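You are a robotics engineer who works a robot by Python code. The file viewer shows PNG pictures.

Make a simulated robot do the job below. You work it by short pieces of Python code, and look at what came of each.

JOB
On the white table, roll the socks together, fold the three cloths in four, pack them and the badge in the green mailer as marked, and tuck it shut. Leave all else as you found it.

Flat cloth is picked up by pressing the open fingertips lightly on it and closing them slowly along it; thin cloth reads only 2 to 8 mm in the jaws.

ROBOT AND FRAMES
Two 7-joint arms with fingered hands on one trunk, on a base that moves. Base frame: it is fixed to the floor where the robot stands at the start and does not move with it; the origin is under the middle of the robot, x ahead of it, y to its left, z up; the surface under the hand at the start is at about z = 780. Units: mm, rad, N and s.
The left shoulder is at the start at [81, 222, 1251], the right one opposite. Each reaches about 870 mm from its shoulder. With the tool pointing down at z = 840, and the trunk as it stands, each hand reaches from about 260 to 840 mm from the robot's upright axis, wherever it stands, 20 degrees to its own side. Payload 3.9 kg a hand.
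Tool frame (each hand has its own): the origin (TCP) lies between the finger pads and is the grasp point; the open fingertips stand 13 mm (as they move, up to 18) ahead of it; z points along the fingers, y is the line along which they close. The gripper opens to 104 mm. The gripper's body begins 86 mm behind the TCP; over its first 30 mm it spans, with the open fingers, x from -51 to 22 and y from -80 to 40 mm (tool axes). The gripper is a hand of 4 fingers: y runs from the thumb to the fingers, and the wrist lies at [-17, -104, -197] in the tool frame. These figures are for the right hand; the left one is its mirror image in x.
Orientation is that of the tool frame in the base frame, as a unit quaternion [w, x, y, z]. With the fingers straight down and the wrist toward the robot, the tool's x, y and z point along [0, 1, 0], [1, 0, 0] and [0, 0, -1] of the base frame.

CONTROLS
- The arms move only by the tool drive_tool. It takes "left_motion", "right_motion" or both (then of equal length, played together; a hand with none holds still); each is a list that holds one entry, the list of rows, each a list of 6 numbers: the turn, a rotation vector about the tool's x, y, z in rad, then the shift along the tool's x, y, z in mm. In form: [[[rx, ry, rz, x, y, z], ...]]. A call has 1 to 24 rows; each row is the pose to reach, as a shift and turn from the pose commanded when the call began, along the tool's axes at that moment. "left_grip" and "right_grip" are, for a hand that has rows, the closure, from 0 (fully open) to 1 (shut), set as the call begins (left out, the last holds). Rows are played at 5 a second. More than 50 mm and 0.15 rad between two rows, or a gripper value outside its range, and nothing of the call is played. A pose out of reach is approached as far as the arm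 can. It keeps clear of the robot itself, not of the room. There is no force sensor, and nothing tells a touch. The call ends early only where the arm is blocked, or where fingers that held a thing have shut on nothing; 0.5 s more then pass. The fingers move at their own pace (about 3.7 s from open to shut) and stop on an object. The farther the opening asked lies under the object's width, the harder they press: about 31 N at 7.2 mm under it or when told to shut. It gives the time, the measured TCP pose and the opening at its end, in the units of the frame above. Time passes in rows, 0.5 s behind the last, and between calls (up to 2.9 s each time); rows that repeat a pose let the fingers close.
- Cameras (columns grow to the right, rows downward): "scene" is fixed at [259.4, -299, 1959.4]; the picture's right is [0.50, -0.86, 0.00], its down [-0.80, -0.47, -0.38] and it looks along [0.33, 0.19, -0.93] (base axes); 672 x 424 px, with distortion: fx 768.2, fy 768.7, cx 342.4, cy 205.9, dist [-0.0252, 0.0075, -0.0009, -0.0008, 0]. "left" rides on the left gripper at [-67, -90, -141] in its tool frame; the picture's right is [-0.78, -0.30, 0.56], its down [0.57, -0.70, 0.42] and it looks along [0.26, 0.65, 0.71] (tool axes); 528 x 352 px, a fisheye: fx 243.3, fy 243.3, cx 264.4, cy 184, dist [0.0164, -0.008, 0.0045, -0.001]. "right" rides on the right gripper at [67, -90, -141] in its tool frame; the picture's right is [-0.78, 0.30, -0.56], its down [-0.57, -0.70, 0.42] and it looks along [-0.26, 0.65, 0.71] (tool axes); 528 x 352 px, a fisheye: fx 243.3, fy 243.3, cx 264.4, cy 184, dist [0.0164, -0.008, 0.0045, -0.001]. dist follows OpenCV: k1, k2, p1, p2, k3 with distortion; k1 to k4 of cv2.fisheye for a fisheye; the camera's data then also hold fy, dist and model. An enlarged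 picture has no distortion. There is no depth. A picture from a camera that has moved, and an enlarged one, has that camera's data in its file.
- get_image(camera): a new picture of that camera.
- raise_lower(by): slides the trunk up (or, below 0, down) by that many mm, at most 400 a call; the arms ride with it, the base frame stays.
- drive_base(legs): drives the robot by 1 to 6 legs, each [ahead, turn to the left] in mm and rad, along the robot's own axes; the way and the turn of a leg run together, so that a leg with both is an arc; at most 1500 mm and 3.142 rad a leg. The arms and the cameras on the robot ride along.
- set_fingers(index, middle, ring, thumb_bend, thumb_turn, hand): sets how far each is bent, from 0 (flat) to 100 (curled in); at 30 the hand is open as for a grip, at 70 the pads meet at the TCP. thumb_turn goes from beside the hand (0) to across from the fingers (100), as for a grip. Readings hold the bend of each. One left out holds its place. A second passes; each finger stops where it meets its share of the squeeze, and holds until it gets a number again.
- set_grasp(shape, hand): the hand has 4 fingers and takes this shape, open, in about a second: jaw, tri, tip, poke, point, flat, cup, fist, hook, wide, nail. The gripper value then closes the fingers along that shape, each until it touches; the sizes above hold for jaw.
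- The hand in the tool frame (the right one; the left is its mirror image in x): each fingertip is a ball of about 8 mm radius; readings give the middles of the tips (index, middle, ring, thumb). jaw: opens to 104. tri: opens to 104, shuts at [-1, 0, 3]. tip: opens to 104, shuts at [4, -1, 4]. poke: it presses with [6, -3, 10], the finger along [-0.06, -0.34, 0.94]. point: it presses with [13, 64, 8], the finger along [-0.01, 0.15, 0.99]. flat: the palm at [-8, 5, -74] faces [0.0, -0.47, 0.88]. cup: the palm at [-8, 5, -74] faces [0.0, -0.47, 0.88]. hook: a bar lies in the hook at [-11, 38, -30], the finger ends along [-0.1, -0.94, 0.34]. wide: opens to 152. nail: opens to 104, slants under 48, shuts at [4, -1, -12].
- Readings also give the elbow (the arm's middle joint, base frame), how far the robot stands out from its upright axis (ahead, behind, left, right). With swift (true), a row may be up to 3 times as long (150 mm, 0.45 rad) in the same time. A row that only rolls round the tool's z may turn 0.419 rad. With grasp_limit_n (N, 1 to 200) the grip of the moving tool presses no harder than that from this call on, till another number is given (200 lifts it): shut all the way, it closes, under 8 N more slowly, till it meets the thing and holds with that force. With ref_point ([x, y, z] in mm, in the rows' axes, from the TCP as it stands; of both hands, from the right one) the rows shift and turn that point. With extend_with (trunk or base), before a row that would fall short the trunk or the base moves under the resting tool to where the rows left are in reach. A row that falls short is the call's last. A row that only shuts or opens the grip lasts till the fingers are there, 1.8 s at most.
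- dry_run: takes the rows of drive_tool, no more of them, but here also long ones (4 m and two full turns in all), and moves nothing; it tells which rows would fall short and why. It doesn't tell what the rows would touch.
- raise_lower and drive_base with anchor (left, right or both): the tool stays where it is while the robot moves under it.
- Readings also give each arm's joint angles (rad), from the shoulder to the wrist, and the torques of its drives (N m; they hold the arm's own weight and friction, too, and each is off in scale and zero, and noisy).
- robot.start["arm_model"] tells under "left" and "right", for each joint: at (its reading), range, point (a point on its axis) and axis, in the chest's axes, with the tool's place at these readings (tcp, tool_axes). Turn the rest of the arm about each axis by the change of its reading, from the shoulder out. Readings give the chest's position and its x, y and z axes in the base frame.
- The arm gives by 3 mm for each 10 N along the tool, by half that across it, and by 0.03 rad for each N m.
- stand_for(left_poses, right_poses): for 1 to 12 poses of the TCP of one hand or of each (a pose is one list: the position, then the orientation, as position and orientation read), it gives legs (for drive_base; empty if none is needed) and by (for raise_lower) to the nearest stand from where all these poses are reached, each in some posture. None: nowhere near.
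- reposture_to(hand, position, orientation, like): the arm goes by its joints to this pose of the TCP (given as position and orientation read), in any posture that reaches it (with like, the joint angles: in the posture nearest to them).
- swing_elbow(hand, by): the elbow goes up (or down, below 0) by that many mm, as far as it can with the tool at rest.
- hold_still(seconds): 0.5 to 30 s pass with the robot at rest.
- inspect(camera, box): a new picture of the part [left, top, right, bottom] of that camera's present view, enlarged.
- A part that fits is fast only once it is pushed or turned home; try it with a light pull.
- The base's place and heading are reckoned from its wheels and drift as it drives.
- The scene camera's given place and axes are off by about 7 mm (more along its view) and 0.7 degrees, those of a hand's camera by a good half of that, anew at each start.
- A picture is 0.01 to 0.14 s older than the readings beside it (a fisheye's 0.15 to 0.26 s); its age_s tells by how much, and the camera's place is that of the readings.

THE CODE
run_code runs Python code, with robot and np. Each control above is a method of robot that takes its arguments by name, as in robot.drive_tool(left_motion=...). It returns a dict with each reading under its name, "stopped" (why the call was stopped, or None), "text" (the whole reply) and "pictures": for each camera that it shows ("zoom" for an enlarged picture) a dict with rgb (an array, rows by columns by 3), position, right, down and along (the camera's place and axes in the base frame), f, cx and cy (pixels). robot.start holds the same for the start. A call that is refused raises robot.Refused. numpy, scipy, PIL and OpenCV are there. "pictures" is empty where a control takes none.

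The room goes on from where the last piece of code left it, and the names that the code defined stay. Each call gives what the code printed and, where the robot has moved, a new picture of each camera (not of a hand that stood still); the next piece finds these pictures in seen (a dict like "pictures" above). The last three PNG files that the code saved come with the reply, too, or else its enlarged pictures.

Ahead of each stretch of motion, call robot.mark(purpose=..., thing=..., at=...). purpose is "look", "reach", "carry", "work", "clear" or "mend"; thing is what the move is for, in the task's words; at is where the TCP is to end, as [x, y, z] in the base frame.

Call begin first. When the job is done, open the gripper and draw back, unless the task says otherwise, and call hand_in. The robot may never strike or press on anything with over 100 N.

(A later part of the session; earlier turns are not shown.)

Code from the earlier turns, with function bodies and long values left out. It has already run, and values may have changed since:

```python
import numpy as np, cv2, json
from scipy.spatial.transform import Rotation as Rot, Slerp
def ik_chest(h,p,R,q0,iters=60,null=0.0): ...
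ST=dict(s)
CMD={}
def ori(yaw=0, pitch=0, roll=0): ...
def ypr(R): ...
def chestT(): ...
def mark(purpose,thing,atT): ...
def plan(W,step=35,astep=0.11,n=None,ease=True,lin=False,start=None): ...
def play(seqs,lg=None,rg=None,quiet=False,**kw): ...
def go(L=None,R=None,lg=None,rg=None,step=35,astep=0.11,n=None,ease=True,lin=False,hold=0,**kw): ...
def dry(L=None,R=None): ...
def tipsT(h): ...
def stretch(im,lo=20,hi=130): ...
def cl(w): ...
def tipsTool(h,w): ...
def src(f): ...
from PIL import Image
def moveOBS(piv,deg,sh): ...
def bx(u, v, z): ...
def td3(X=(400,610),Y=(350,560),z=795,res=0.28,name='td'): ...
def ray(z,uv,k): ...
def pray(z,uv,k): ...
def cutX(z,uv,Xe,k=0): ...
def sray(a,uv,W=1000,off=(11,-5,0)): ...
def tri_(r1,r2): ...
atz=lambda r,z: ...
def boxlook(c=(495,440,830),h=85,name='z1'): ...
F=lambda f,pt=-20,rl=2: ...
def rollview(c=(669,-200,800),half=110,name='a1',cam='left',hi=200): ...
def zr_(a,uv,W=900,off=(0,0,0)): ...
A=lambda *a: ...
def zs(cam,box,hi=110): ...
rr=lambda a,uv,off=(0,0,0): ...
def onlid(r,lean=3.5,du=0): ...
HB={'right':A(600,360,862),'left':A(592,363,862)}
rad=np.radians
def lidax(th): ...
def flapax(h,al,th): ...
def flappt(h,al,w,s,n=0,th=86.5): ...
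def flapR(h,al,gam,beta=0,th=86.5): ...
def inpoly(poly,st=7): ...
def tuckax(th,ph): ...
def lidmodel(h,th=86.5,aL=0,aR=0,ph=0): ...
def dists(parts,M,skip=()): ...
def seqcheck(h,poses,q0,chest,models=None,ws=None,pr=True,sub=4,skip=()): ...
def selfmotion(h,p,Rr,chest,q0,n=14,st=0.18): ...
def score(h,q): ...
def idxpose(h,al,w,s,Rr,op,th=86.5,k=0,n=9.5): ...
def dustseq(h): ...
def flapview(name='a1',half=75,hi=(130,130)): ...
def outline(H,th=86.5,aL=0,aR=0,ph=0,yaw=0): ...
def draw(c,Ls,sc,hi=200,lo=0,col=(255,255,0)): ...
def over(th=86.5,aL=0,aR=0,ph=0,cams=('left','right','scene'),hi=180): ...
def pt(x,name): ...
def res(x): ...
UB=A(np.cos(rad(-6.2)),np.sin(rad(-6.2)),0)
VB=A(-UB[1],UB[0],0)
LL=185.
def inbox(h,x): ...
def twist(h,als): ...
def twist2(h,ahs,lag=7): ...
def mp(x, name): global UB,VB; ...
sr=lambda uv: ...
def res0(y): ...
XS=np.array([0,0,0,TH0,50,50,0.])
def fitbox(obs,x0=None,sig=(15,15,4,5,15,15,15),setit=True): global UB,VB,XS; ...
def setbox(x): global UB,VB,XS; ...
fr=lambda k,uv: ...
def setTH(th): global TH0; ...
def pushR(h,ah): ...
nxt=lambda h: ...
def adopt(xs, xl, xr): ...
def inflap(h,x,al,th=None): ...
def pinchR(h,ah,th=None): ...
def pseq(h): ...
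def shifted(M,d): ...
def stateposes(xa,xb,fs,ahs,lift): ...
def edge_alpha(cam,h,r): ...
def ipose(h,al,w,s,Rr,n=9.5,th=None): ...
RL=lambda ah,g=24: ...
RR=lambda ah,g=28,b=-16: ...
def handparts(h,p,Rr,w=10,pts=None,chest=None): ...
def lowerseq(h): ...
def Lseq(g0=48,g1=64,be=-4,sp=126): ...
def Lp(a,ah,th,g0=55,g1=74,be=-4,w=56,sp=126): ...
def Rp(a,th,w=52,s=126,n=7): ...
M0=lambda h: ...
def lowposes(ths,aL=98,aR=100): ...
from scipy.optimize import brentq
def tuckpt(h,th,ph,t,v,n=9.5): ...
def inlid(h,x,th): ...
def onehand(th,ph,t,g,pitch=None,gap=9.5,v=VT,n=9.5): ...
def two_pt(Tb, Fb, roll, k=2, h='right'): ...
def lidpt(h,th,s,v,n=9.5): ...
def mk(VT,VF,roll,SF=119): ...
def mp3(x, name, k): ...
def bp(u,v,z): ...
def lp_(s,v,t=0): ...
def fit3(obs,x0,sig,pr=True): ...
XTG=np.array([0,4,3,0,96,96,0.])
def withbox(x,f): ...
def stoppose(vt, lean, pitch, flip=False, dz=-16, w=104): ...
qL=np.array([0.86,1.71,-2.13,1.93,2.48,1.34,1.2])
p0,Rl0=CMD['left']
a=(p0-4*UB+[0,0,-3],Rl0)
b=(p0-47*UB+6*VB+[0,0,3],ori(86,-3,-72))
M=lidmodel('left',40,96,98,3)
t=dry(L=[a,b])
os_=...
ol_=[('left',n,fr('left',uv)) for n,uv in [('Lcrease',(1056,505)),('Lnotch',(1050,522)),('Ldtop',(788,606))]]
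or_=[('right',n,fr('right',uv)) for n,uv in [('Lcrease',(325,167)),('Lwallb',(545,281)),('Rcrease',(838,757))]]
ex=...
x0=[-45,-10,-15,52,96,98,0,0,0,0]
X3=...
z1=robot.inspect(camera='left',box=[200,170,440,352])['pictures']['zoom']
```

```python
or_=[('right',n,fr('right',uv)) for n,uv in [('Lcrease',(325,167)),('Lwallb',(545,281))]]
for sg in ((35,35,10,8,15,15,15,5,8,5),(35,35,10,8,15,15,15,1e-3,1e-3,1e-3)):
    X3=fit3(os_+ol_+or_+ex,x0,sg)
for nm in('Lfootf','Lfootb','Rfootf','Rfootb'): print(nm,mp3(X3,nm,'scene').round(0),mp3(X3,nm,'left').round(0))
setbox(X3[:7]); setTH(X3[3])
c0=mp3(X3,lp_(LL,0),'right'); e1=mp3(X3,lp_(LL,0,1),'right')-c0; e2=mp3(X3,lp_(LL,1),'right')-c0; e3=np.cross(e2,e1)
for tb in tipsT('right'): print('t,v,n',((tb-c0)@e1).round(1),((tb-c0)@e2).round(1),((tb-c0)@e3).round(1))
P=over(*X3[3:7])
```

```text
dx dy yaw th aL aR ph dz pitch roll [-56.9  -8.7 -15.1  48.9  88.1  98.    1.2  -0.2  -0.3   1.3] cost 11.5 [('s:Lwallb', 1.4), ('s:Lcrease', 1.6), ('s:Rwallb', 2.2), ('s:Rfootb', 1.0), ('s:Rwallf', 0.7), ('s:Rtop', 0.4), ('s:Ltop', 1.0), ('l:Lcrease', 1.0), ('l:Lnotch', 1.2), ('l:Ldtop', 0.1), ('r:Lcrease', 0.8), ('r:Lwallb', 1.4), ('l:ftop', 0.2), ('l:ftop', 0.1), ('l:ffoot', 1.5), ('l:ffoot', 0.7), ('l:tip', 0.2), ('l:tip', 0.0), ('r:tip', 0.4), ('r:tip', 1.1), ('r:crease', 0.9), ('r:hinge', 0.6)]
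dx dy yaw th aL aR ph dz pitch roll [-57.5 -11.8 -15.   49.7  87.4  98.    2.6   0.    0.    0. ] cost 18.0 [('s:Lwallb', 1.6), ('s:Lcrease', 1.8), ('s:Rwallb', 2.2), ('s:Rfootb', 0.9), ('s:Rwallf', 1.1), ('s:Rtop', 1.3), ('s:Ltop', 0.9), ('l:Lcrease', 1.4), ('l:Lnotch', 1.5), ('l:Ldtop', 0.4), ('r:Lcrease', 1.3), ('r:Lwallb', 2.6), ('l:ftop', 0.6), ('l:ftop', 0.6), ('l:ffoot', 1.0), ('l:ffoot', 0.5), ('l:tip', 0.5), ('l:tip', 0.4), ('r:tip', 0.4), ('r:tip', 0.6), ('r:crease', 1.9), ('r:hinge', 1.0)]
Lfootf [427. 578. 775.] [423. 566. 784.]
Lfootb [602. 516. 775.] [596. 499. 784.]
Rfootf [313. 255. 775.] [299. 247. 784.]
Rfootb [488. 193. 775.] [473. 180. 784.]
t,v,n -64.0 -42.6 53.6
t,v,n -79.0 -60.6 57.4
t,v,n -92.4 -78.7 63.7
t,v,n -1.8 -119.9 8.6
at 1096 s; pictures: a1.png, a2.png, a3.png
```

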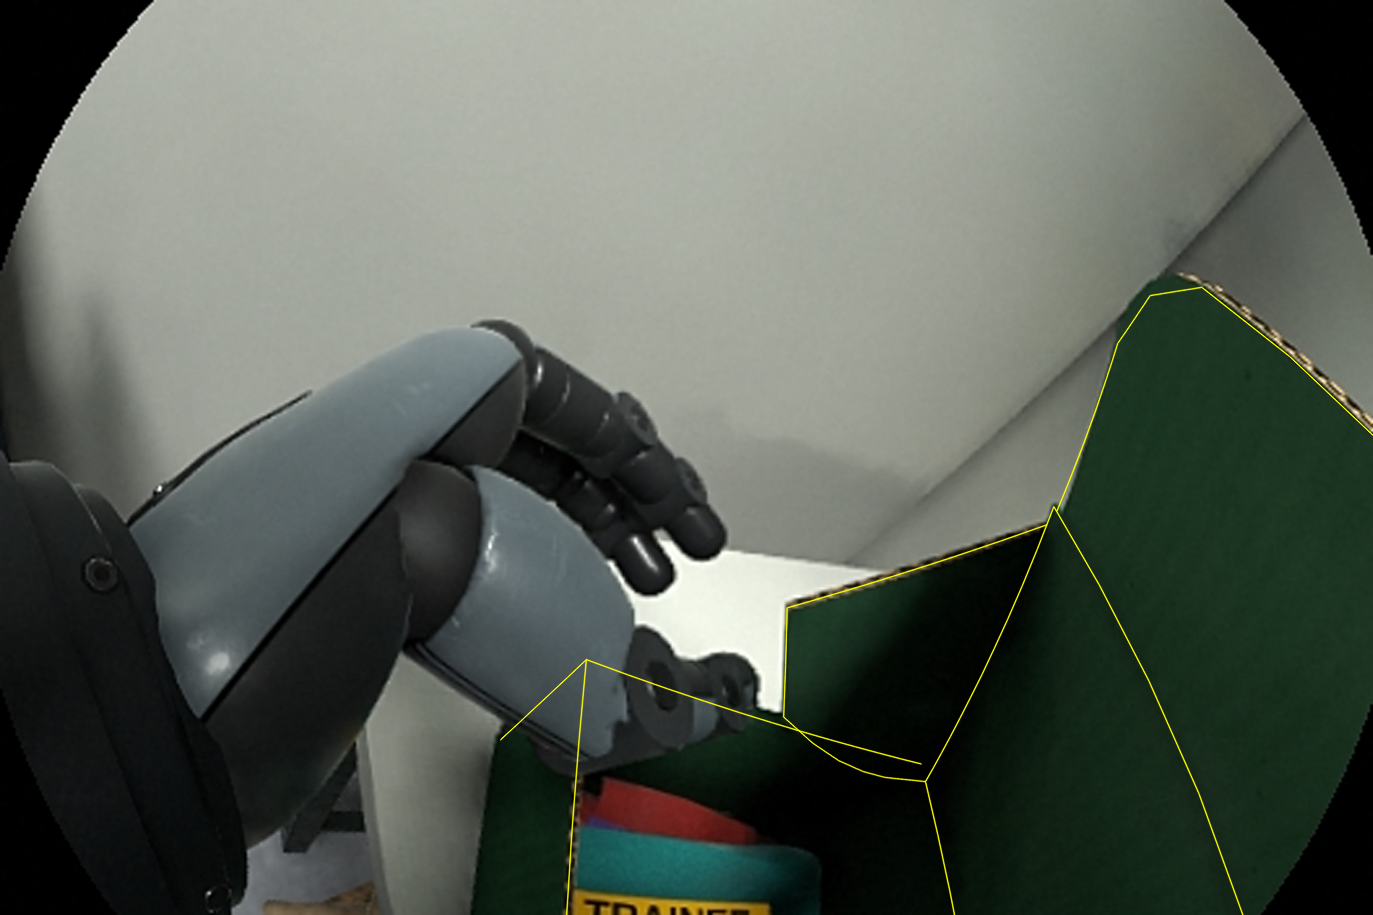

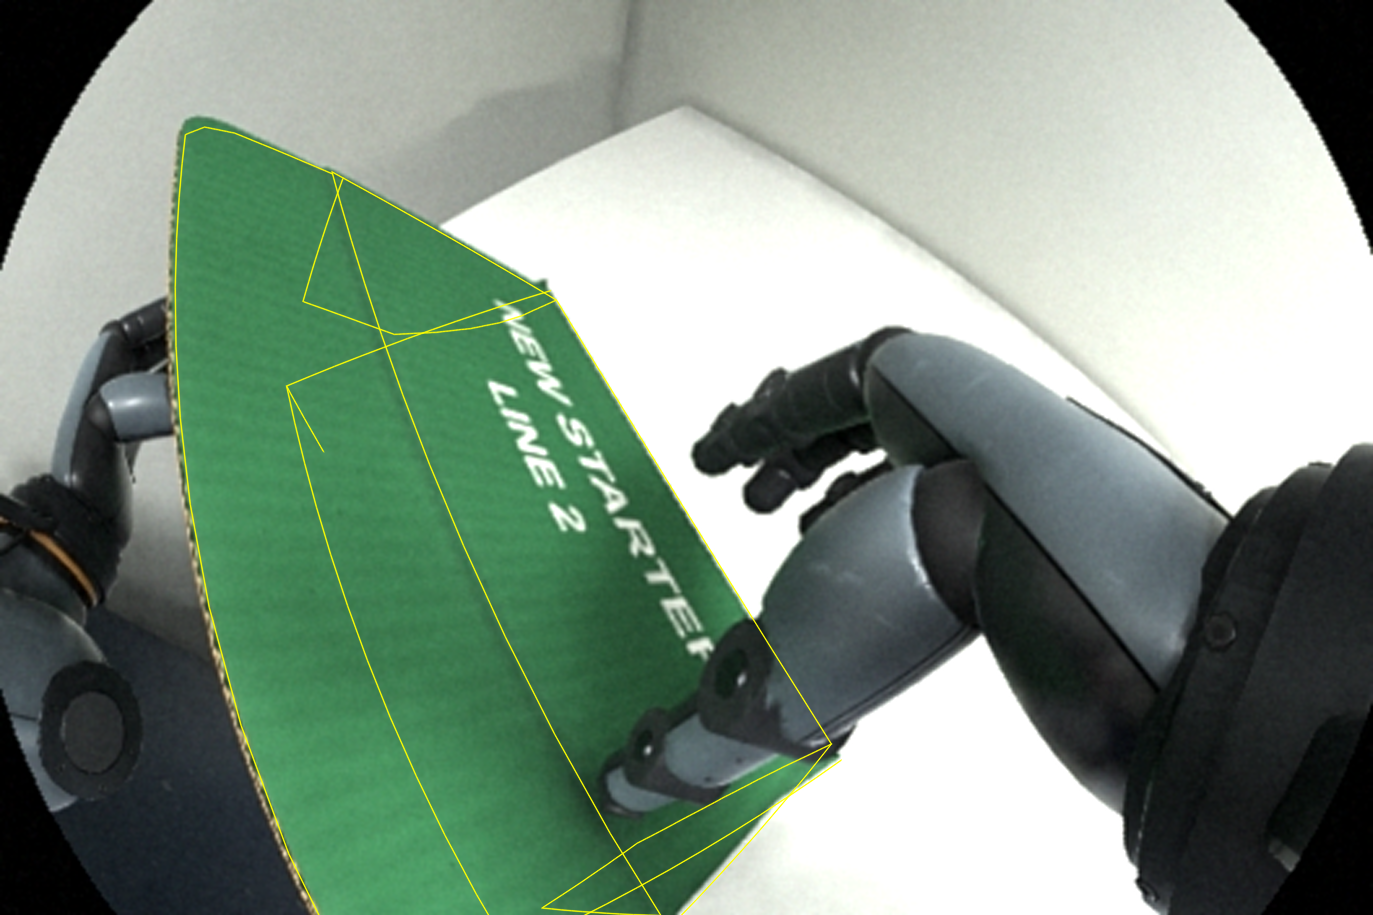

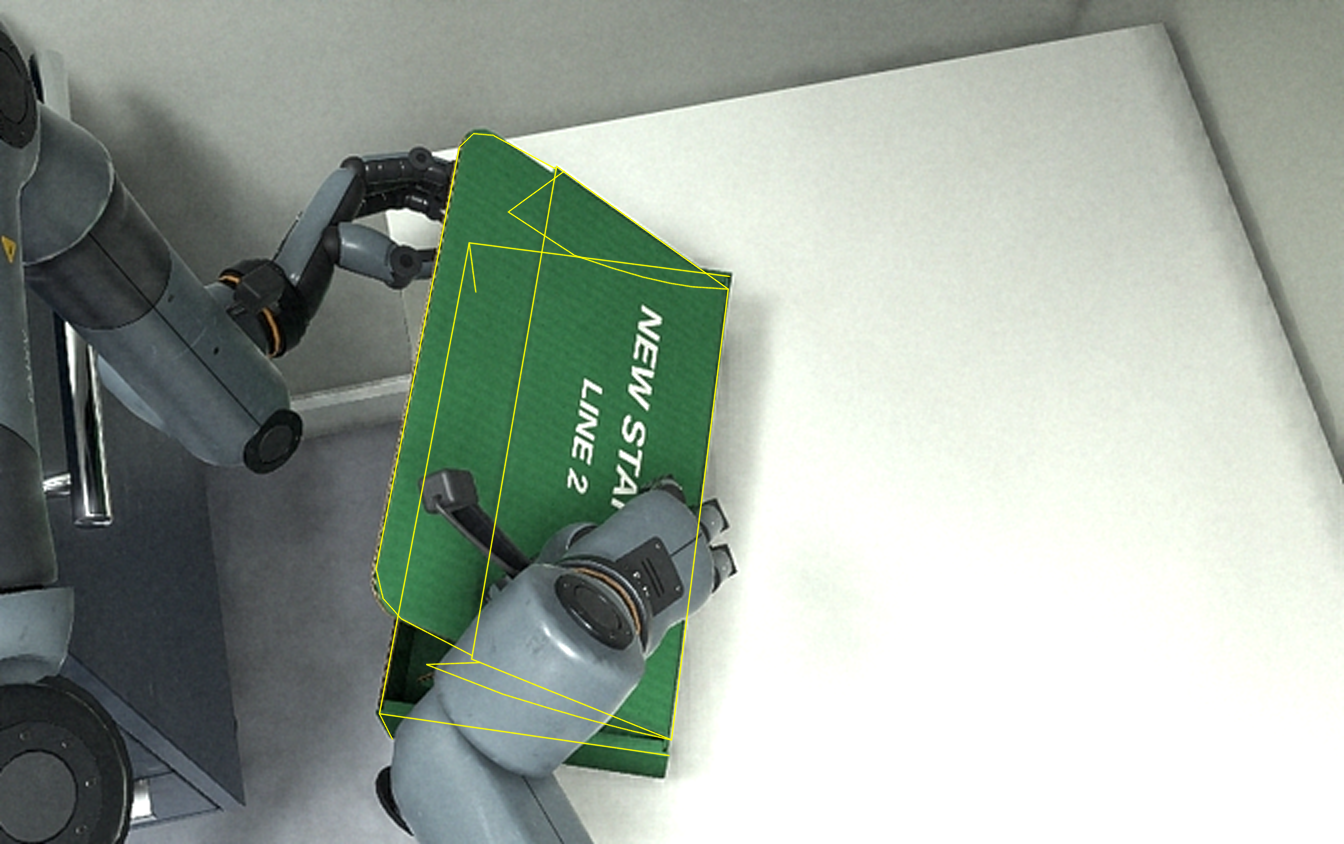

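```python
setbox([-57.3,-10.5,-15,49.5,88,95,2]); setTH(49.5)
print('lid normal in right tool',(CMD['right'][1].T@lidax(49.5)[1]).round(2))
def lpress(th,s,vt,w,lean=None,n=9.5,pitch=0):
    # left hand, jaw along the hinge, thumb (left) at v=vt and index at the same s
    tp=tipsTool('left',w); yawb=np.degrees(np.arctan2(UB[1],UB[0])); lean=th if lean is None else lean
    es,no=lidax(th)
    RR=lambda dy: Rot.from_rotvec(VB*rad(lean)).as_matrix()@ori(yawb-90+dy,pitch,0)
    dy=brentq(lambda d:(RR(d)@(tp[0]-tp[3]))@es,-40,40); R=RR(dy)
    p=lidpt('left',th,s,vt,n)-R@tp[3]; lo=min((p+R@t-HB['left'])@no for t in tp)
    return p+no*(n-lo),R
def partsof(h,pose,w,q0,chest=None):
    c,Rc=chest or chestT(); q,ep,er,pts=ik_chest(h,Rc.T@(pose[0]-c),Rc.T@pose[1],np.array(q0,float),iters=150); return handparts(h,pose[0],pose[1],w,pts,(c,Rc))
def pdist(Pa,Pb):
    best=(1e9,)
    for na,A_,ra in Pa:
        for nb,B_,rb in Pb:
            d=np.linalg.norm(A_[:,None]-B_[None],axis=2).min()-ra-rb
            if d<best[0]: best=(round(float(d)),na,nb)
    return best
qL=np.array(ST['left_joint angles']); qR=np.array(ST['right_joint angles'])
PRt=partsof('right',CMD['right'],92,qR)
p0,Rl0=CMD['left']
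for lean in(40,30):
    land=lpress(49.5,158,118,60,lean); pre=lpress(49.5,158,118,60,lean,n=32)
    print(land[0].round(),np.round(ypr(land[1])))
    W=[(p0,Rl0),(p0-12*UB+72*VB+[0,0,22],ori(80,-3,-68)),(np.array([490,665,1010.]),ori(35,15,-42)),(np.array([565,590,1050.]),ori(-35,5,-18)),(pre[0]+lidax(49.5)[1]*25+55*VB,Rot.from_rotvec([0,0,rad(22)]).as_matrix()@pre[1]),pre,land]
    ths=[49.5]*len(W)
    for th in(40,25,0):
        W.append(lpress(th,103/np.cos(rad(th)),118,60,th*lean/49.5)); ths.append(th)
    r=seqcheck('left',W,qL,chestT(),[lidmodel('left',th,88,95,2) for th in ths],[30,50]+[60]*(len(W)-2),sub=6)
    print([pdist(x[3],PRt) for x in r])
```

```text
lid normal in right tool [-0.2  0.5 -0.9]
[480. 448. 990.] [-106.   -4.  -40.]
0 [423. 556. 919.] [ 86.  -3. -72.] err 0 mg 0.4 3 [0.83, 1.87, -2.17, 2.0, 2.35, 1.21, 1.17] {'dustL': (24, 'thumbtip'), 'box': (19, 'ring'), 'cab': (31, 'wrist')}
1 [438. 627. 941.] [ 80.  -3. -68.] err 0 mg 0.42 3 [0.84, 1.93, -2.15, 1.79, 2.13, 0.95, 1.35] {}
2 [ 490.  665. 1010.] [ 35.  15. -42.] err 0 mg 0.46 3 [0.81, 1.87, -2.1, 1.23, 1.17, 0.98, 1.57] {}
3 [ 565.  590. 1050.] [-35.   5. -18.] err 45 mg 0.03 3 [1.12, 1.39, -2.54, 0.39, 0.6, 1.71, 1.41] {}
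4 [ 533.  486. 1021.] [-84.  -4. -40.] err 66 mg 0.03 3 [1.29, 1.14, -2.54, 0.39, -0.09, 1.9, 1.1] {'lid': (39, 'thumbtip'), 'dustL': (39, 'thumbtip')}
5 [ 496.  442. 1005.] [-106.   -4.  -40.] err 0 mg 0.03 3 [1.5, 1.21, -2.54, 0.78, -0.45, 1.9, 0.98] {'lid': (24, 'index'), 'tuck': (34, 'thumbtip')}
6 [480. 448. 990.] [-106.   -4.  -40.] err 0 mg 0.03 3 [1.49, 1.25, -2.54, 0.83, -0.47, 1.85, 0.97] {'lid': (2, 'thumbtip'), 'dustL': (35, 'thumb2'), 'tuck': (21, 'thumbtip')}
7 [478. 448. 958.] [-106.   -4.  -32.] err 0 mg 0.07 3 [1.46, 1.3, -2.5, 0.9, -0.44, 1.71, 0.9] {'lid': (2, 'thumbtip'), 'dustL': (35, 'thumb2')}
8 [476. 449. 922.] [-105.   -2.  -20.] err 0 mg 0.12 3 [1.42, 1.41, -2.45, 1.02, -0.4, 1.53, 0.77] {'lid': (2, 'thumbtip'), 'dustL': (35, 'thumb2')}
9 [472. 451. 878.] [-105.   -0.    0.] err 0 mg 0.21 3 [1.28, 1.56, -2.36, 1.17, -0.24, 1.28, 0.45] {'lid': (2, 'middle'), 'dustL': (35, 'thumbtip')}
[(144, 'upper', 'wrist'), (149, 'upper', 'wrist'), (145, 'upper', 'wrist'), (79, 'upper', 'cam'), (30, 'upper', 'cam'), (62, 'middle2', 'index2'), (64, 'ring2', 'index'), (68, 'middle2', 'index'), (80, 'ring2', 'index'), (93, 'palm', 'index')]
[480. 448. 991.] [-105.   -3.  -30.]
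0 [423. 556. 919.] [ 86.  -3. -72.] err 0 mg 0.4 3 [0.83, 1.87, -2.17, 2.0, 2.35, 1.21, 1.17] {'dustL': (24, 'thumbtip'), 'box': (19, 'ring'), 'cab': (31, 'wrist')}
1 [438. 627. 941.] [ 80.  -3. -68.] err 0 mg 0.42 3 [0.84, 1.93, -2.15, 1.79, 2.13, 0.95, 1.35] {}
2 [ 490.  665. 1010.] [ 35.  15. -42.] err 0 mg 0.46 3 [0.81, 1.87, -2.1, 1.23, 1.17, 0.98, 1.57] {}
3 [ 565.  590. 1050.] [-35.   5. -18.] err 45 mg 0.03 3 [1.12, 1.39, -2.54, 0.39, 0.6, 1.71, 1.41] {}
4 [ 533.  486. 1022.] [-83.  -3. -30.] err 8 mg 0.03 3 [1.29, 1.2, -2.54, 0.39, -0.03, 1.98, 1.06] {'lid': (39, 'thumbtip'), 'dustL': (39, 'thumbtip')}
5 [ 496.  442. 1006.] [-105.   -3.  -30.] err 0 mg 0.03 3 [1.6, 1.34, -2.54, 0.93, -0.45, 1.77, 0.93] {'lid': (24, 'index'), 'tuck': (34, 'thumbtip')}
6 [480. 448. 991.] [-105.   -3.  -30.] err 0 mg 0.03 3 [1.58, 1.37, -2.54, 0.98, -0.47, 1.73, 0.91] {'lid': (2, 'thumbtip'), 'dustL': (34, 'thumb2'), 'tuck': (21, 'thumbtip')}
7 [478. 448. 959.] [-105.   -3.  -24.] err 0 mg 0.06 3 [1.53, 1.4, -2.51, 1.02, -0.43, 1.61, 0.84] {'lid': (2, 'thumbtip'), 'dustL': (34, 'thumb2')}
8 [476. 449. 923.] [-105.   -2.  -15.] err 0 mg 0.1 3 [1.45, 1.46, -2.47, 1.08, -0.37, 1.47, 0.71] {'lid': (2, 'thumbtip'), 'dustL': (35, 'thumb2')}
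9 [472. 451. 878.] [-105.   -0.    0.] err 0 mg 0.17 3 [1.31, 1.55, -2.4, 1.17, -0.22, 1.27, 0.44] {'lid': (2, 'middle'), 'dustL': (35, 'thumbtip')}
[(144, 'upper', 'wrist'), (149, 'upper', 'wrist'), (145, 'upper', 'wrist'), (79, 'upper', 'cam'), (43, 'upper', 'cam'), (62, 'ring2', 'index2'), (64, 'ring2', 'index'), (67, 'ring2', 'index'), (78, 'ring2', 'index'), (93, 'palm', 'index')]
at 1096 s; pictures: none, as the robot has not moved
```

```python
def lfing(h,th,s,v,pitch,dyaw=0,w=104,n=9.5):
    tp=tipsTool(h,w); yawb=np.degrees(np.arctan2(UB[1],UB[0])); es,no=lidax(th)
    R=Rot.from_rotvec(-VB*rad(pitch)).as_matrix()@ori(yawb+dyaw,0,0)
    p=lidpt(h,th,s,v,n)-R@tp[1]; lo=min((p+R@t-HB[h])@no for t in tp[:3])
    return p+no*(n-lo),R
print([ (a,b.round().tolist()) for a,b,c in PRt if a=='cam'])
for vv,pit in((70,0),(70,-10),(50,-10)):
    land=lfing('left',49.5,222,vv,pit); pre=lfing('left',49.5,226,vv,pit,n=30)
    W=[(p0,Rl0),(p0-14*UB+70*VB+[0,0,22],ori(78,-3,-66)),(np.array([425,645,1030.]),ori(35,8,-38)),(pre[0]+75*VB+[0,0,25],ori(-5,pit,-10)),pre,land]
    ths=[49.5]*len(W)
    for th,s in((40,196),(25,176),(12,168),(0,167)):
        W.append(lfing('left',th,s,vv,pit)); ths.append(th)
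    print('---',vv,pit)
    r=seqcheck('left',W,qL,chestT(),[lidmodel('left',th,88,95,2) for th in ths],[30,45,80]+[104]*(len(W)-3),sub=6)
    print([pdist(x[3],PRt) for x in r])
```

```text
[('cam', [[385.0, 276.0, 1170.0]])]
--- 70 0
0 [423. 556. 919.] [ 86.  -3. -72.] err 0 mg 0.4 3 [0.83, 1.87, -2.17, 2.0, 2.35, 1.21, 1.17] {'dustL': (24, 'thumbtip'), 'box': (19, 'ring'), 'cab': (31, 'wrist')}
1 [435. 626. 941.] [ 78.  -3. -66.] err 0 mg 0.42 3 [0.84, 1.95, -2.15, 1.79, 2.08, 0.91, 1.35] {}
2 [ 425.  645. 1030.] [ 35.   8. -38.] err 0 mg 0.45 2 [0.73, 2.12, -2.01, 1.47, 0.95, 0.88, 1.65] {}
3 [ 411.  532. 1085.] [ -5.  -0. -10.] err 0 mg 0.11 2 [0.58, 2.46, -1.6, 1.77, 0.18, 0.81, 1.62] {'tuck': (36, 'middle')}
4 [ 384.  462. 1060.] [-21.  -0.   0.] err 25 mg 0.03 2 [0.69, 2.54, -1.7, 2.04, 0.02, 0.65, 1.37] {'tuck': (24, 'middle')}
5 [ 372.  467. 1043.] [-21.  -0.   0.] err 21 mg 0.03 2 [0.63, 2.54, -1.72, 2.07, 0.15, 0.63, 1.21] {'lid': (31, 'middle'), 'tuck': (3, 'index')}
6 [ 366.  469. 1001.] [-21.  -0.   0.] err 0 mg 0.06 2 [0.71, 2.5, -1.85, 2.09, 0.19, 0.58, 1.09] {'lid': (7, 'middle'), 'tuck': (3, 'middle')}
7 [355. 473. 951.] [-21.  -0.   0.] err 0 mg 0.17 2 [0.81, 2.4, -2.02, 2.05, 0.27, 0.52, 0.93] {'lid': (3, 'index'), 'tuck': (5, 'index')}
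8 [349. 476. 912.] [-21.  -0.   0.] err 0 mg 0.26 2 [0.92, 2.31, -2.17, 2.01, 0.38, 0.48, 0.77] {'lid': (3, 'middle'), 'tuck': (11, 'index')}
9 [344. 478. 878.] [-21.  -0.   0.] err 0 mg 0.24 3 [1.03, 2.22, -2.33, 1.97, 0.53, 0.45, 0.61] {'lid': (3, 'index'), 'tuck': (12, 'index'), 'box': (13, 'index')}
[(144, 'upper', 'wrist'), (150, 'upper', 'wrist'), (162, 'upper', 'wrist'), (180, 'upper', 'wrist'), (127, 'index', 'index2'), (132, 'index', 'index2'), (131, 'index2', 'index'), (141, 'index2', 'index'), (154, 'index2', 'index'), (169, 'index2', 'index')]
--- 70 -10
0 [423. 556. 919.] [ 86.  -3. -72.] err 0 mg 0.4 3 [0.83, 1.87, -2.17, 2.0, 2.35, 1.21, 1.17] {'dustL': (24, 'thumbtip'), 'box': (19, 'ring'), 'cab': (31, 'wrist')}
1 [435. 626. 941.] [ 78.  -3. -66.] err 0 mg 0.42 3 [0.84, 1.95, -2.15, 1.79, 2.08, 0.91, 1.35] {}
2 [ 425.  645. 1030.] [ 35.   8. -38.] err 0 mg 0.45 2 [0.73, 2.12, -2.01, 1.47, 0.95, 0.88, 1.65] {}
3 [ 413.  531. 1095.] [ -5. -10. -10.] err 0 mg 0.13 2 [0.47, 2.43, -1.43, 1.67, -0.05, 0.89, 1.9] {'tuck': (36, 'middle')}
4 [ 386.  461. 1070.] [-21. -10.  -0.] err 7 mg 0.03 2 [1.03, 2.54, -1.71, 1.94, -0.61, 0.83, 1.95] {'tuck': (24, 'middle')}
5 [ 374.  466. 1054.] [-21. -10.  -0.] err 9 mg 0.03 2 [0.87, 2.54, -1.7, 1.97, -0.46, 0.74, 1.8] {'lid': (31, 'middle'), 'tuck': (4, 'middle')}
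6 [ 367.  469. 1012.] [-21. -10.  -0.] err 0 mg 0.06 2 [0.93, 2.5, -1.84, 1.98, -0.46, 0.65, 1.72] {'lid': (7, 'middle'), 'tuck': (3, 'middle')}
7 [356. 473. 962.] [-21. -10.  -0.] err 0 mg 0.15 2 [1.0, 2.42, -2.02, 1.95, -0.4, 0.55, 1.59] {'lid': (3, 'index'), 'tuck': (5, 'index')}
8 [350. 475. 923.] [-21. -10.  -0.] err 0 mg 0.22 2 [1.09, 2.35, -2.18, 1.92, -0.33, 0.47, 1.47] {'lid': (3, 'middle'), 'tuck': (11, 'middle')}
9 [346. 477. 888.] [-21. -10.  -0.] err 0 mg 0.2 3 [1.2, 2.28, -2.36, 1.88, -0.23, 0.41, 1.34] {'lid': (3, 'index'), 'tuck': (12, 'middle'), 'box': (13, 'middle')}
[(144, 'upper', 'wrist'), (150, 'upper', 'wrist'), (162, 'upper', 'wrist'), (177, 'upper', 'wrist'), (127, 'index', 'index2'), (132, 'index', 'index2'), (129, 'index2', 'index'), (137, 'index2', 'index'), (148, 'index2', 'index'), (164, 'index2', 'index')]
--- 50 -10
0 [423. 556. 919.] [ 86.  -3. -72.] err 0 mg 0.4 3 [0.83, 1.87, -2.17, 2.0, 2.35, 1.21, 1.17] {'dustL': (24, 'thumbtip'), 'box': (19, 'ring'), 'cab': (31, 'wrist')}
1 [435. 626. 941.] [ 78.  -3. -66.] err 0 mg 0.42 3 [0.84, 1.95, -2.15, 1.79, 2.08, 0.91, 1.35] {}
2 [ 425.  645. 1030.] [ 35.   8. -38.] err 0 mg 0.45 2 [0.73, 2.12, -2.01, 1.47, 0.95, 0.88, 1.65] {}
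3 [ 406.  513. 1095.] [ -5. -10. -10.] err 0 mg 0.07 2 [0.46, 2.49, -1.43, 1.77, -0.02, 0.85, 1.88] {'tuck': (31, 'ring')}
4 [ 379.  443. 1070.] [-21. -10.  -0.] err 25 mg 0.03 2 [0.89, 2.54, -1.64, 2.01, -0.56, 0.75, 1.96] {'tuck': (23, 'middle')}
5 [ 367.  447. 1054.] [-21. -10.  -0.] err 25 mg 0.03 2 [0.89, 2.54, -1.71, 2.01, -0.54, 0.71, 1.88] {'lid': (31, 'middle'), 'tuck': (3, 'middle')}
6 [ 360.  450. 1012.] [-21. -10.  -0.] err 2 mg 0.03 2 [0.8, 2.54, -1.78, 2.07, -0.35, 0.59, 1.64] {'lid': (7, 'middle'), 'tuck': (2, 'middle')}
7 [349. 454. 962.] [-21. -10.  -0.] err 0 mg 0.12 2 [0.88, 2.45, -1.95, 2.05, -0.31, 0.48, 1.51] {'lid': (3, 'middle'), 'tuck': (5, 'index')}
8 [343. 457. 923.] [-21. -10.  -0.] err 0 mg 0.2 2 [0.97, 2.37, -2.12, 2.02, -0.24, 0.41, 1.39] {'lid': (2, 'middle'), 'tuck': (11, 'middle')}
9 [339. 458. 888.] [-21. -10.  -0.] err 0 mg 0.27 3 [1.1, 2.29, -2.29, 1.98, -0.15, 0.35, 1.26] {'lid': (3, 'middle'), 'tuck': (12, 'middle'), 'box': (13, 'middle')}
[(144, 'upper', 'wrist'), (150, 'upper', 'wrist'), (162, 'upper', 'wrist'), (176, 'cam', 'cam'), (109, 'palm', 'cam'), (115, 'palm', 'cam'), (118, 'index2', 'index'), (126, 'index2', 'index'), (138, 'index2', 'index'), (152, 'palm', 'thumbtip')]
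at 1096 s; pictures: none, as the robot has not moved
```

```python
vv,pit,dy=85,-10,-4
land=lfing('left',49.5,218,vv,pit,dy); pre=lfing('left',49.5,221,vv,pit,dy,n=26)
W1=[(p0-14*UB+70*VB+[0,0,22],ori(78,-3,-66)),(np.array([430,645,1025.]),ori(35,5,-38)),(pre[0]+75*VB+[0,0,18],ori(-10,pit,-10)),pre]
W2=[land]+[lfing('left',th,s,vv,pit,dy) for th,s in((40,194),(25,176),(12,168),(0,167))]
sq=plan({'left':W1},step=42,astep=0.135)['left']; print(len(sq))
t=dry(L=W1+W2)
r=seqcheck('left',[(p0,Rl0)]+sq,qL,chestT(),[lidmodel('left',49.5,88,95,2)]*(len(sq)+1),[min(104,30+5.6*i) for i in range(len(sq)+1)],sub=2)
```

```text
20
every row is in reach
left fingertips at the last pose, as now bent (base frame): [[601.0, 41.0, 881.0], [620.0, 46.0, 880.0], [640.0, 51.0, 884.0], [598.0, 86.0, 890.0]]
0 [423. 556. 919.] [ 86.  -3. -72.] err 0 mg 0.4 3 [0.83, 1.87, -2.17, 2.0, 2.35, 1.21, 1.17] {'dustL': (24, 'thumbtip'), 'box': (19, 'ring'), 'cab': (31, 'wrist')}
1 [427. 582. 925.] [ 84.  -3. -70.] err 0 mg 0.4 3 [0.84, 1.9, -2.16, 1.93, 2.28, 1.1, 1.21] {'dustL': (15, 'thumbtip')}
2 [434. 621. 937.] [ 79.  -3. -67.] err 0 mg 0.41 3 [0.84, 1.93, -2.15, 1.8, 2.13, 0.95, 1.33] {}
3 [435. 630. 949.] [ 74.  -1. -64.] err 0 mg 0.42 3 [0.83, 1.97, -2.15, 1.77, 1.97, 0.88, 1.37] {}
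4 [435. 635. 962.] [ 68.   1. -60.] err 0 mg 0.43 3 [0.82, 2.01, -2.14, 1.73, 1.8, 0.84, 1.41] {}
5 [434. 638. 975.] [ 62.   3. -56.] err 0 mg 0.44 3 [0.81, 2.04, -2.12, 1.69, 1.63, 0.81, 1.47] {}
6 [433. 641. 987.] [ 56.   4. -52.] err 0 mg 0.46 3 [0.79, 2.06, -2.1, 1.64, 1.45, 0.8, 1.53] {}
7 [ 432.  643. 1000.] [ 50.   5. -48.] err 0 mg 0.48 2 [0.77, 2.08, -2.07, 1.58, 1.27, 0.81, 1.6] {}
8 [ 431.  644. 1011.] [ 43.   5. -44.] err 0 mg 0.47 2 [0.75, 2.09, -2.04, 1.52, 1.1, 0.83, 1.67] {}
9 [ 430.  645. 1022.] [ 37.   5. -39.] err 0 mg 0.47 2 [0.72, 2.1, -2.0, 1.45, 0.94, 0.86, 1.72] {}
10 [ 429.  644. 1031.] [ 31.   5. -35.] err 0 mg 0.47 2 [0.71, 2.1, -1.96, 1.39, 0.79, 0.9, 1.76] {}
11 [ 429.  638. 1041.] [ 25.   4. -31.] err 0 mg 0.45 2 [0.69, 2.12, -1.91, 1.35, 0.64, 0.92, 1.79] {}
12 [ 428.  629. 1052.] [ 18.   2. -27.] err 0 mg 0.42 2 [0.68, 2.14, -1.85, 1.34, 0.49, 0.94, 1.81] {}
13 [ 427.  616. 1061.] [ 12.   1. -23.] err 0 mg 0.39 2 [0.66, 2.18, -1.77, 1.36, 0.35, 0.95, 1.83] {}
14 [ 426.  601. 1070.] [  6.  -2. -19.] err 0 mg 0.35 2 [0.65, 2.21, -1.7, 1.39, 0.21, 0.96, 1.85] {}
15 [ 424.  584. 1076.] [  1.  -4. -16.] err 0 mg 0.32 2 [0.62, 2.25, -1.62, 1.43, 0.08, 0.97, 1.86] {}
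16 [ 422.  566. 1080.] [ -5.  -7. -13.] err 0 mg 0.28 2 [0.6, 2.29, -1.55, 1.48, -0.04, 0.97, 1.87] {'tuck': (39, 'index')}
17 [ 420.  548. 1082.] [-10. -10. -10.] err 0 mg 0.25 2 [0.58, 2.32, -1.48, 1.54, -0.15, 0.96, 1.87] {'tuck': (33, 'middle')}
18 [ 412.  525. 1078.] [-16. -10.  -6.] err 0 mg 0.18 2 [0.61, 2.39, -1.5, 1.67, -0.19, 0.9, 1.78] {'tuck': (29, 'middle')}
19 [ 400.  496. 1070.] [-22. -10.  -3.] err 0 mg 0.1 2 [0.65, 2.46, -1.53, 1.83, -0.23, 0.83, 1.68] {'tuck': (24, 'middle')}
20 [ 393.  479. 1064.] [-25. -10.  -1.] err 0 mg 0.06 2 [0.67, 2.51, -1.55, 1.91, -0.26, 0.78, 1.63] {'lid': (38, 'middle'), 'tuck': (20, 'index')}
at 1096 s; pictures: scene
```

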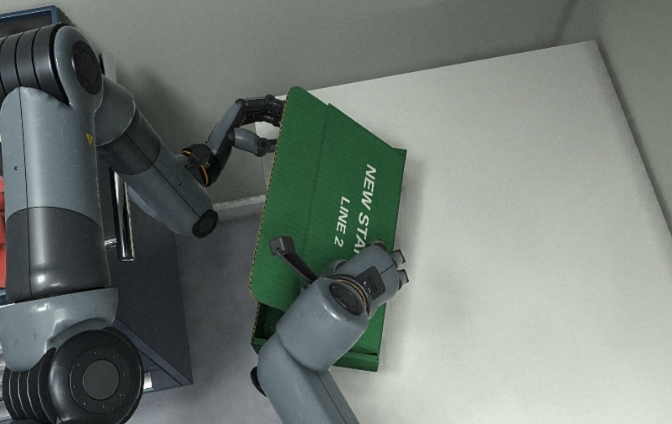

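```python
W1=[(p0-12*UB+22*VB+[0,0,7],ori(84,-3,-70)),(p0-19*UB+72*VB+[0,0,24],ori(77,-3,-65))]+W1[1:]
t=dry(L=W1)
if 'every row' in t:
    mark('mend','lid of the green mailer',land[0])
    go(L=W1,lg=0,step=42,astep=0.135)
    P=over(49.5,88,95,2)
```

```text
every row is in reach
left fingertips at the last pose, as now bent (base frame): [[617.0, 0.0, 1057.0], [636.0, 6.0, 1056.0], [656.0, 11.0, 1060.0], [613.0, 45.0, 1066.0]]
left p [ 393.5  479.1 1063.6] ypr [-25.4 -10.2  -0.6] w 103.1 dcmd [ 0.8 -0.2 -0.3] elb [  85.2  363.7 1446. ] q [0.66, 2.5, -1.54, 1.91, -0.25, 0.78, 1.62]
chest [  81.2  -63.2 1256. ] head -1.4 t 1100.3 stopped None
at 1100 s; pictures: scene, left, a1.png, a2.png, a3.png
```

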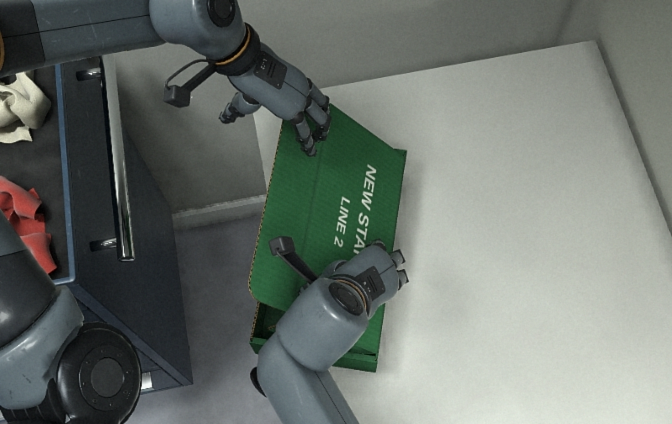

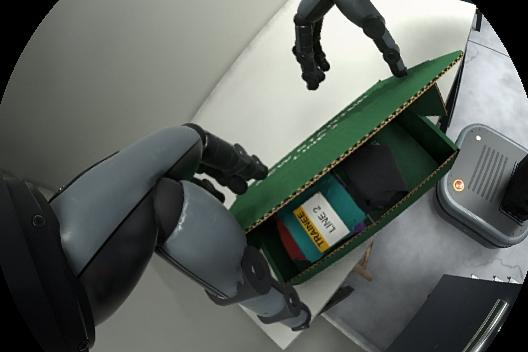

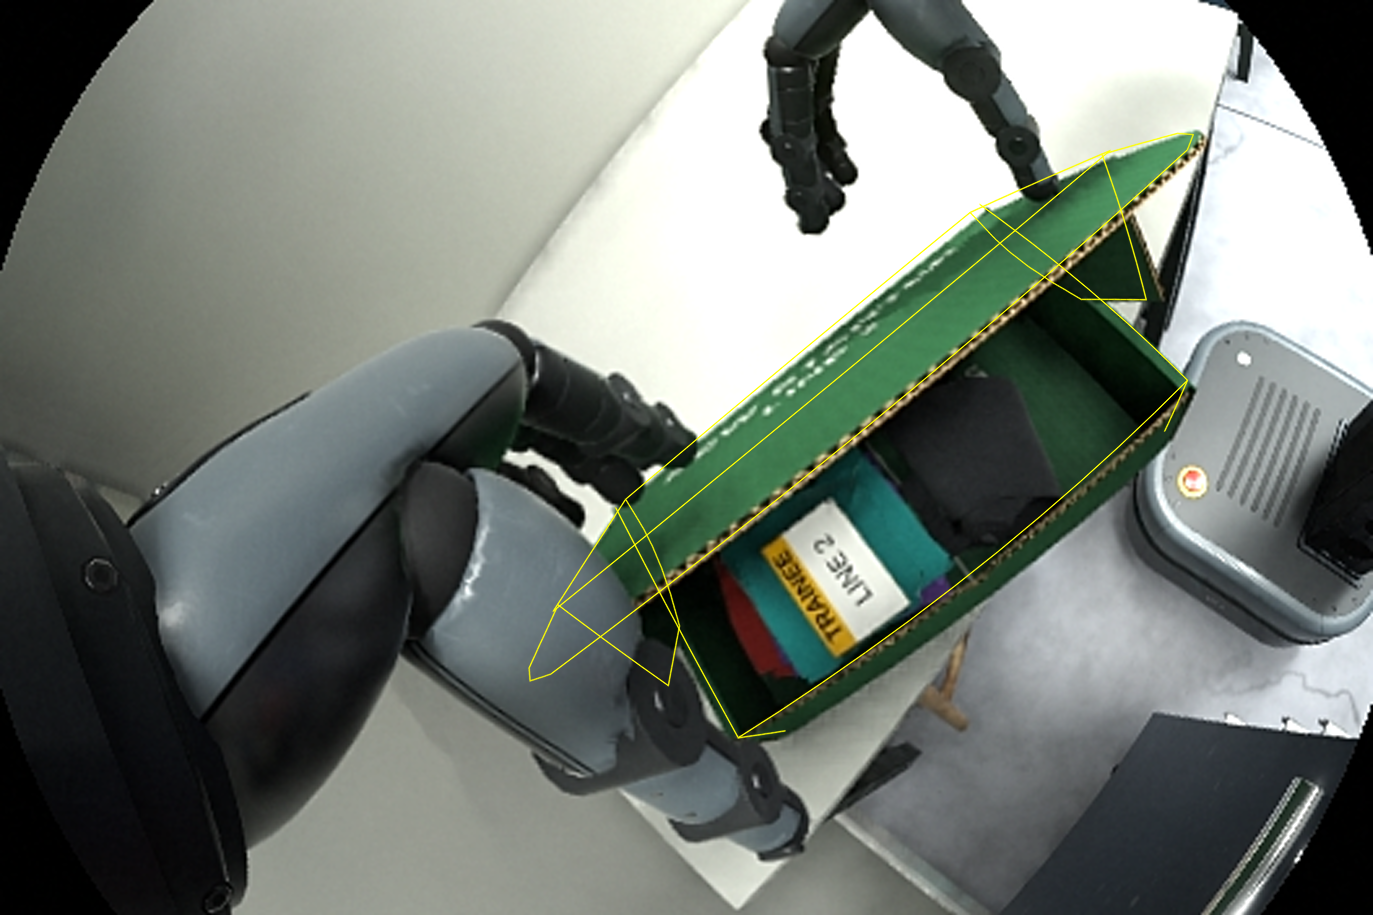

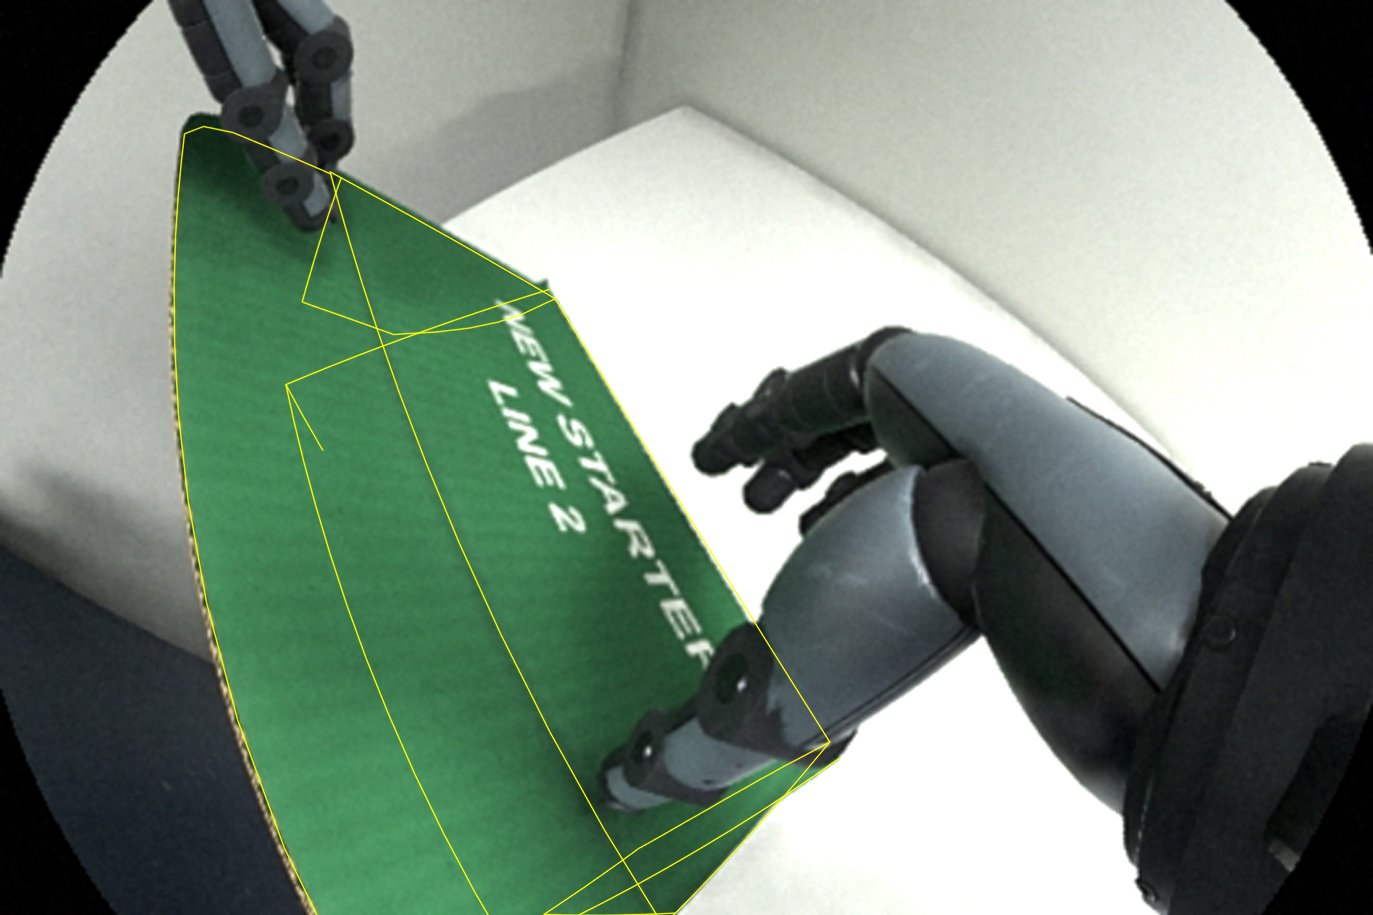

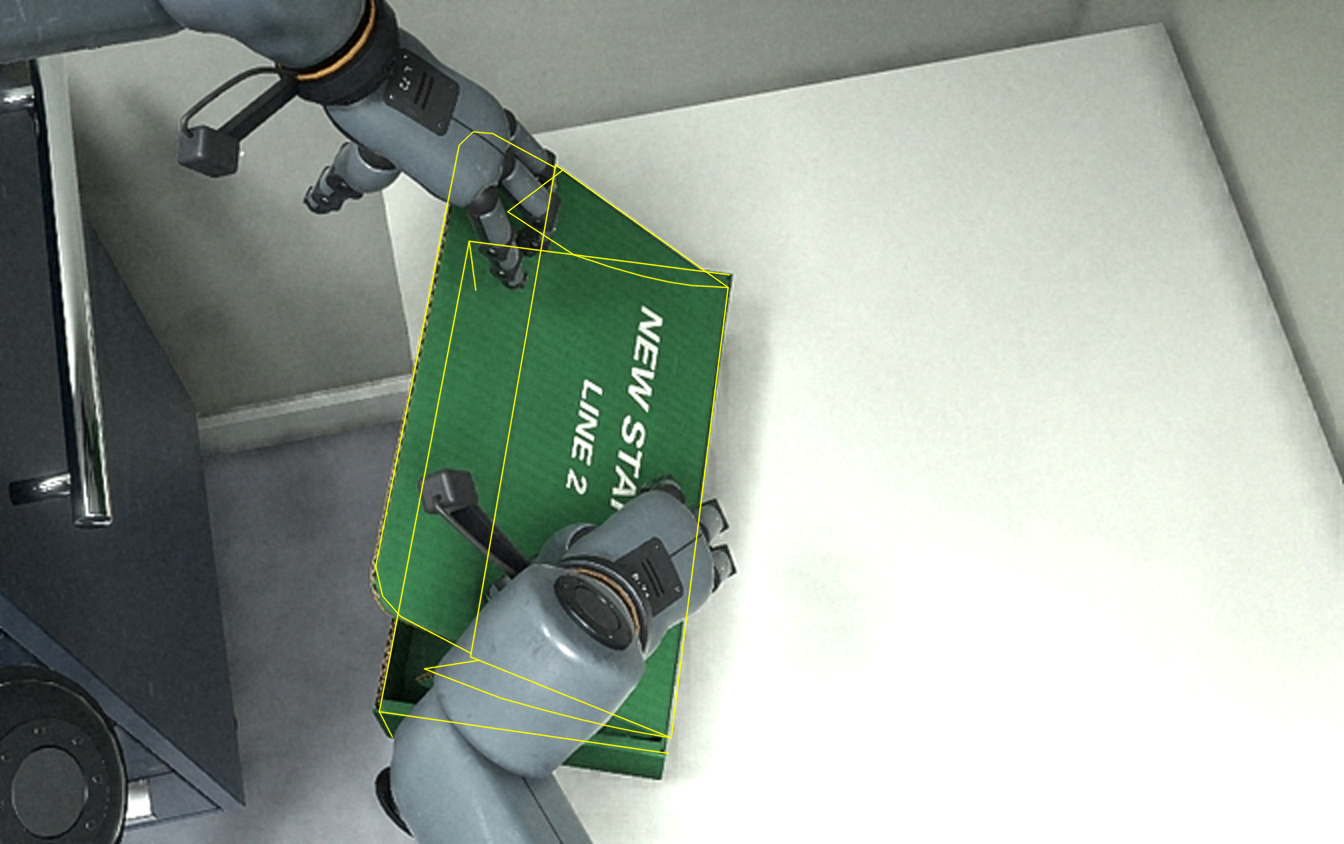

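```python
W2=[lfing('left',49.5,216,vv,-10,dy),lfing('left',39,192,vv,-5,dy)]
t=dry(L=W2)
if 'every row' in t:
    mark('work','lid of the green mailer',W2[-1][0])
    go(L=W2,step=14)
    P=over(39,88,95,2)
```

```text
every row is in reach
left fingertips at the last pose, as now bent (base frame): [[617.0, -16.0, 994.0], [639.0, -11.0, 993.0], [663.0, -5.0, 997.0], [596.0, 100.0, 1006.0]]
left p [ 373.8  486.9 1002.2] ypr [-25.   -4.7  -0.6] w 96.8 dcmd [0.4 0.1 0.3] elb [  75.6  382.8 1417.1] q [0.84, 2.43, -1.86, 1.92, -0.13, 0.67, 1.36]
chest [  80.7  -63.3 1257. ] head -1.4 t 1102.0 stopped None
at 1104 s; pictures: scene, left, a1.png, a2.png, a3.png
```

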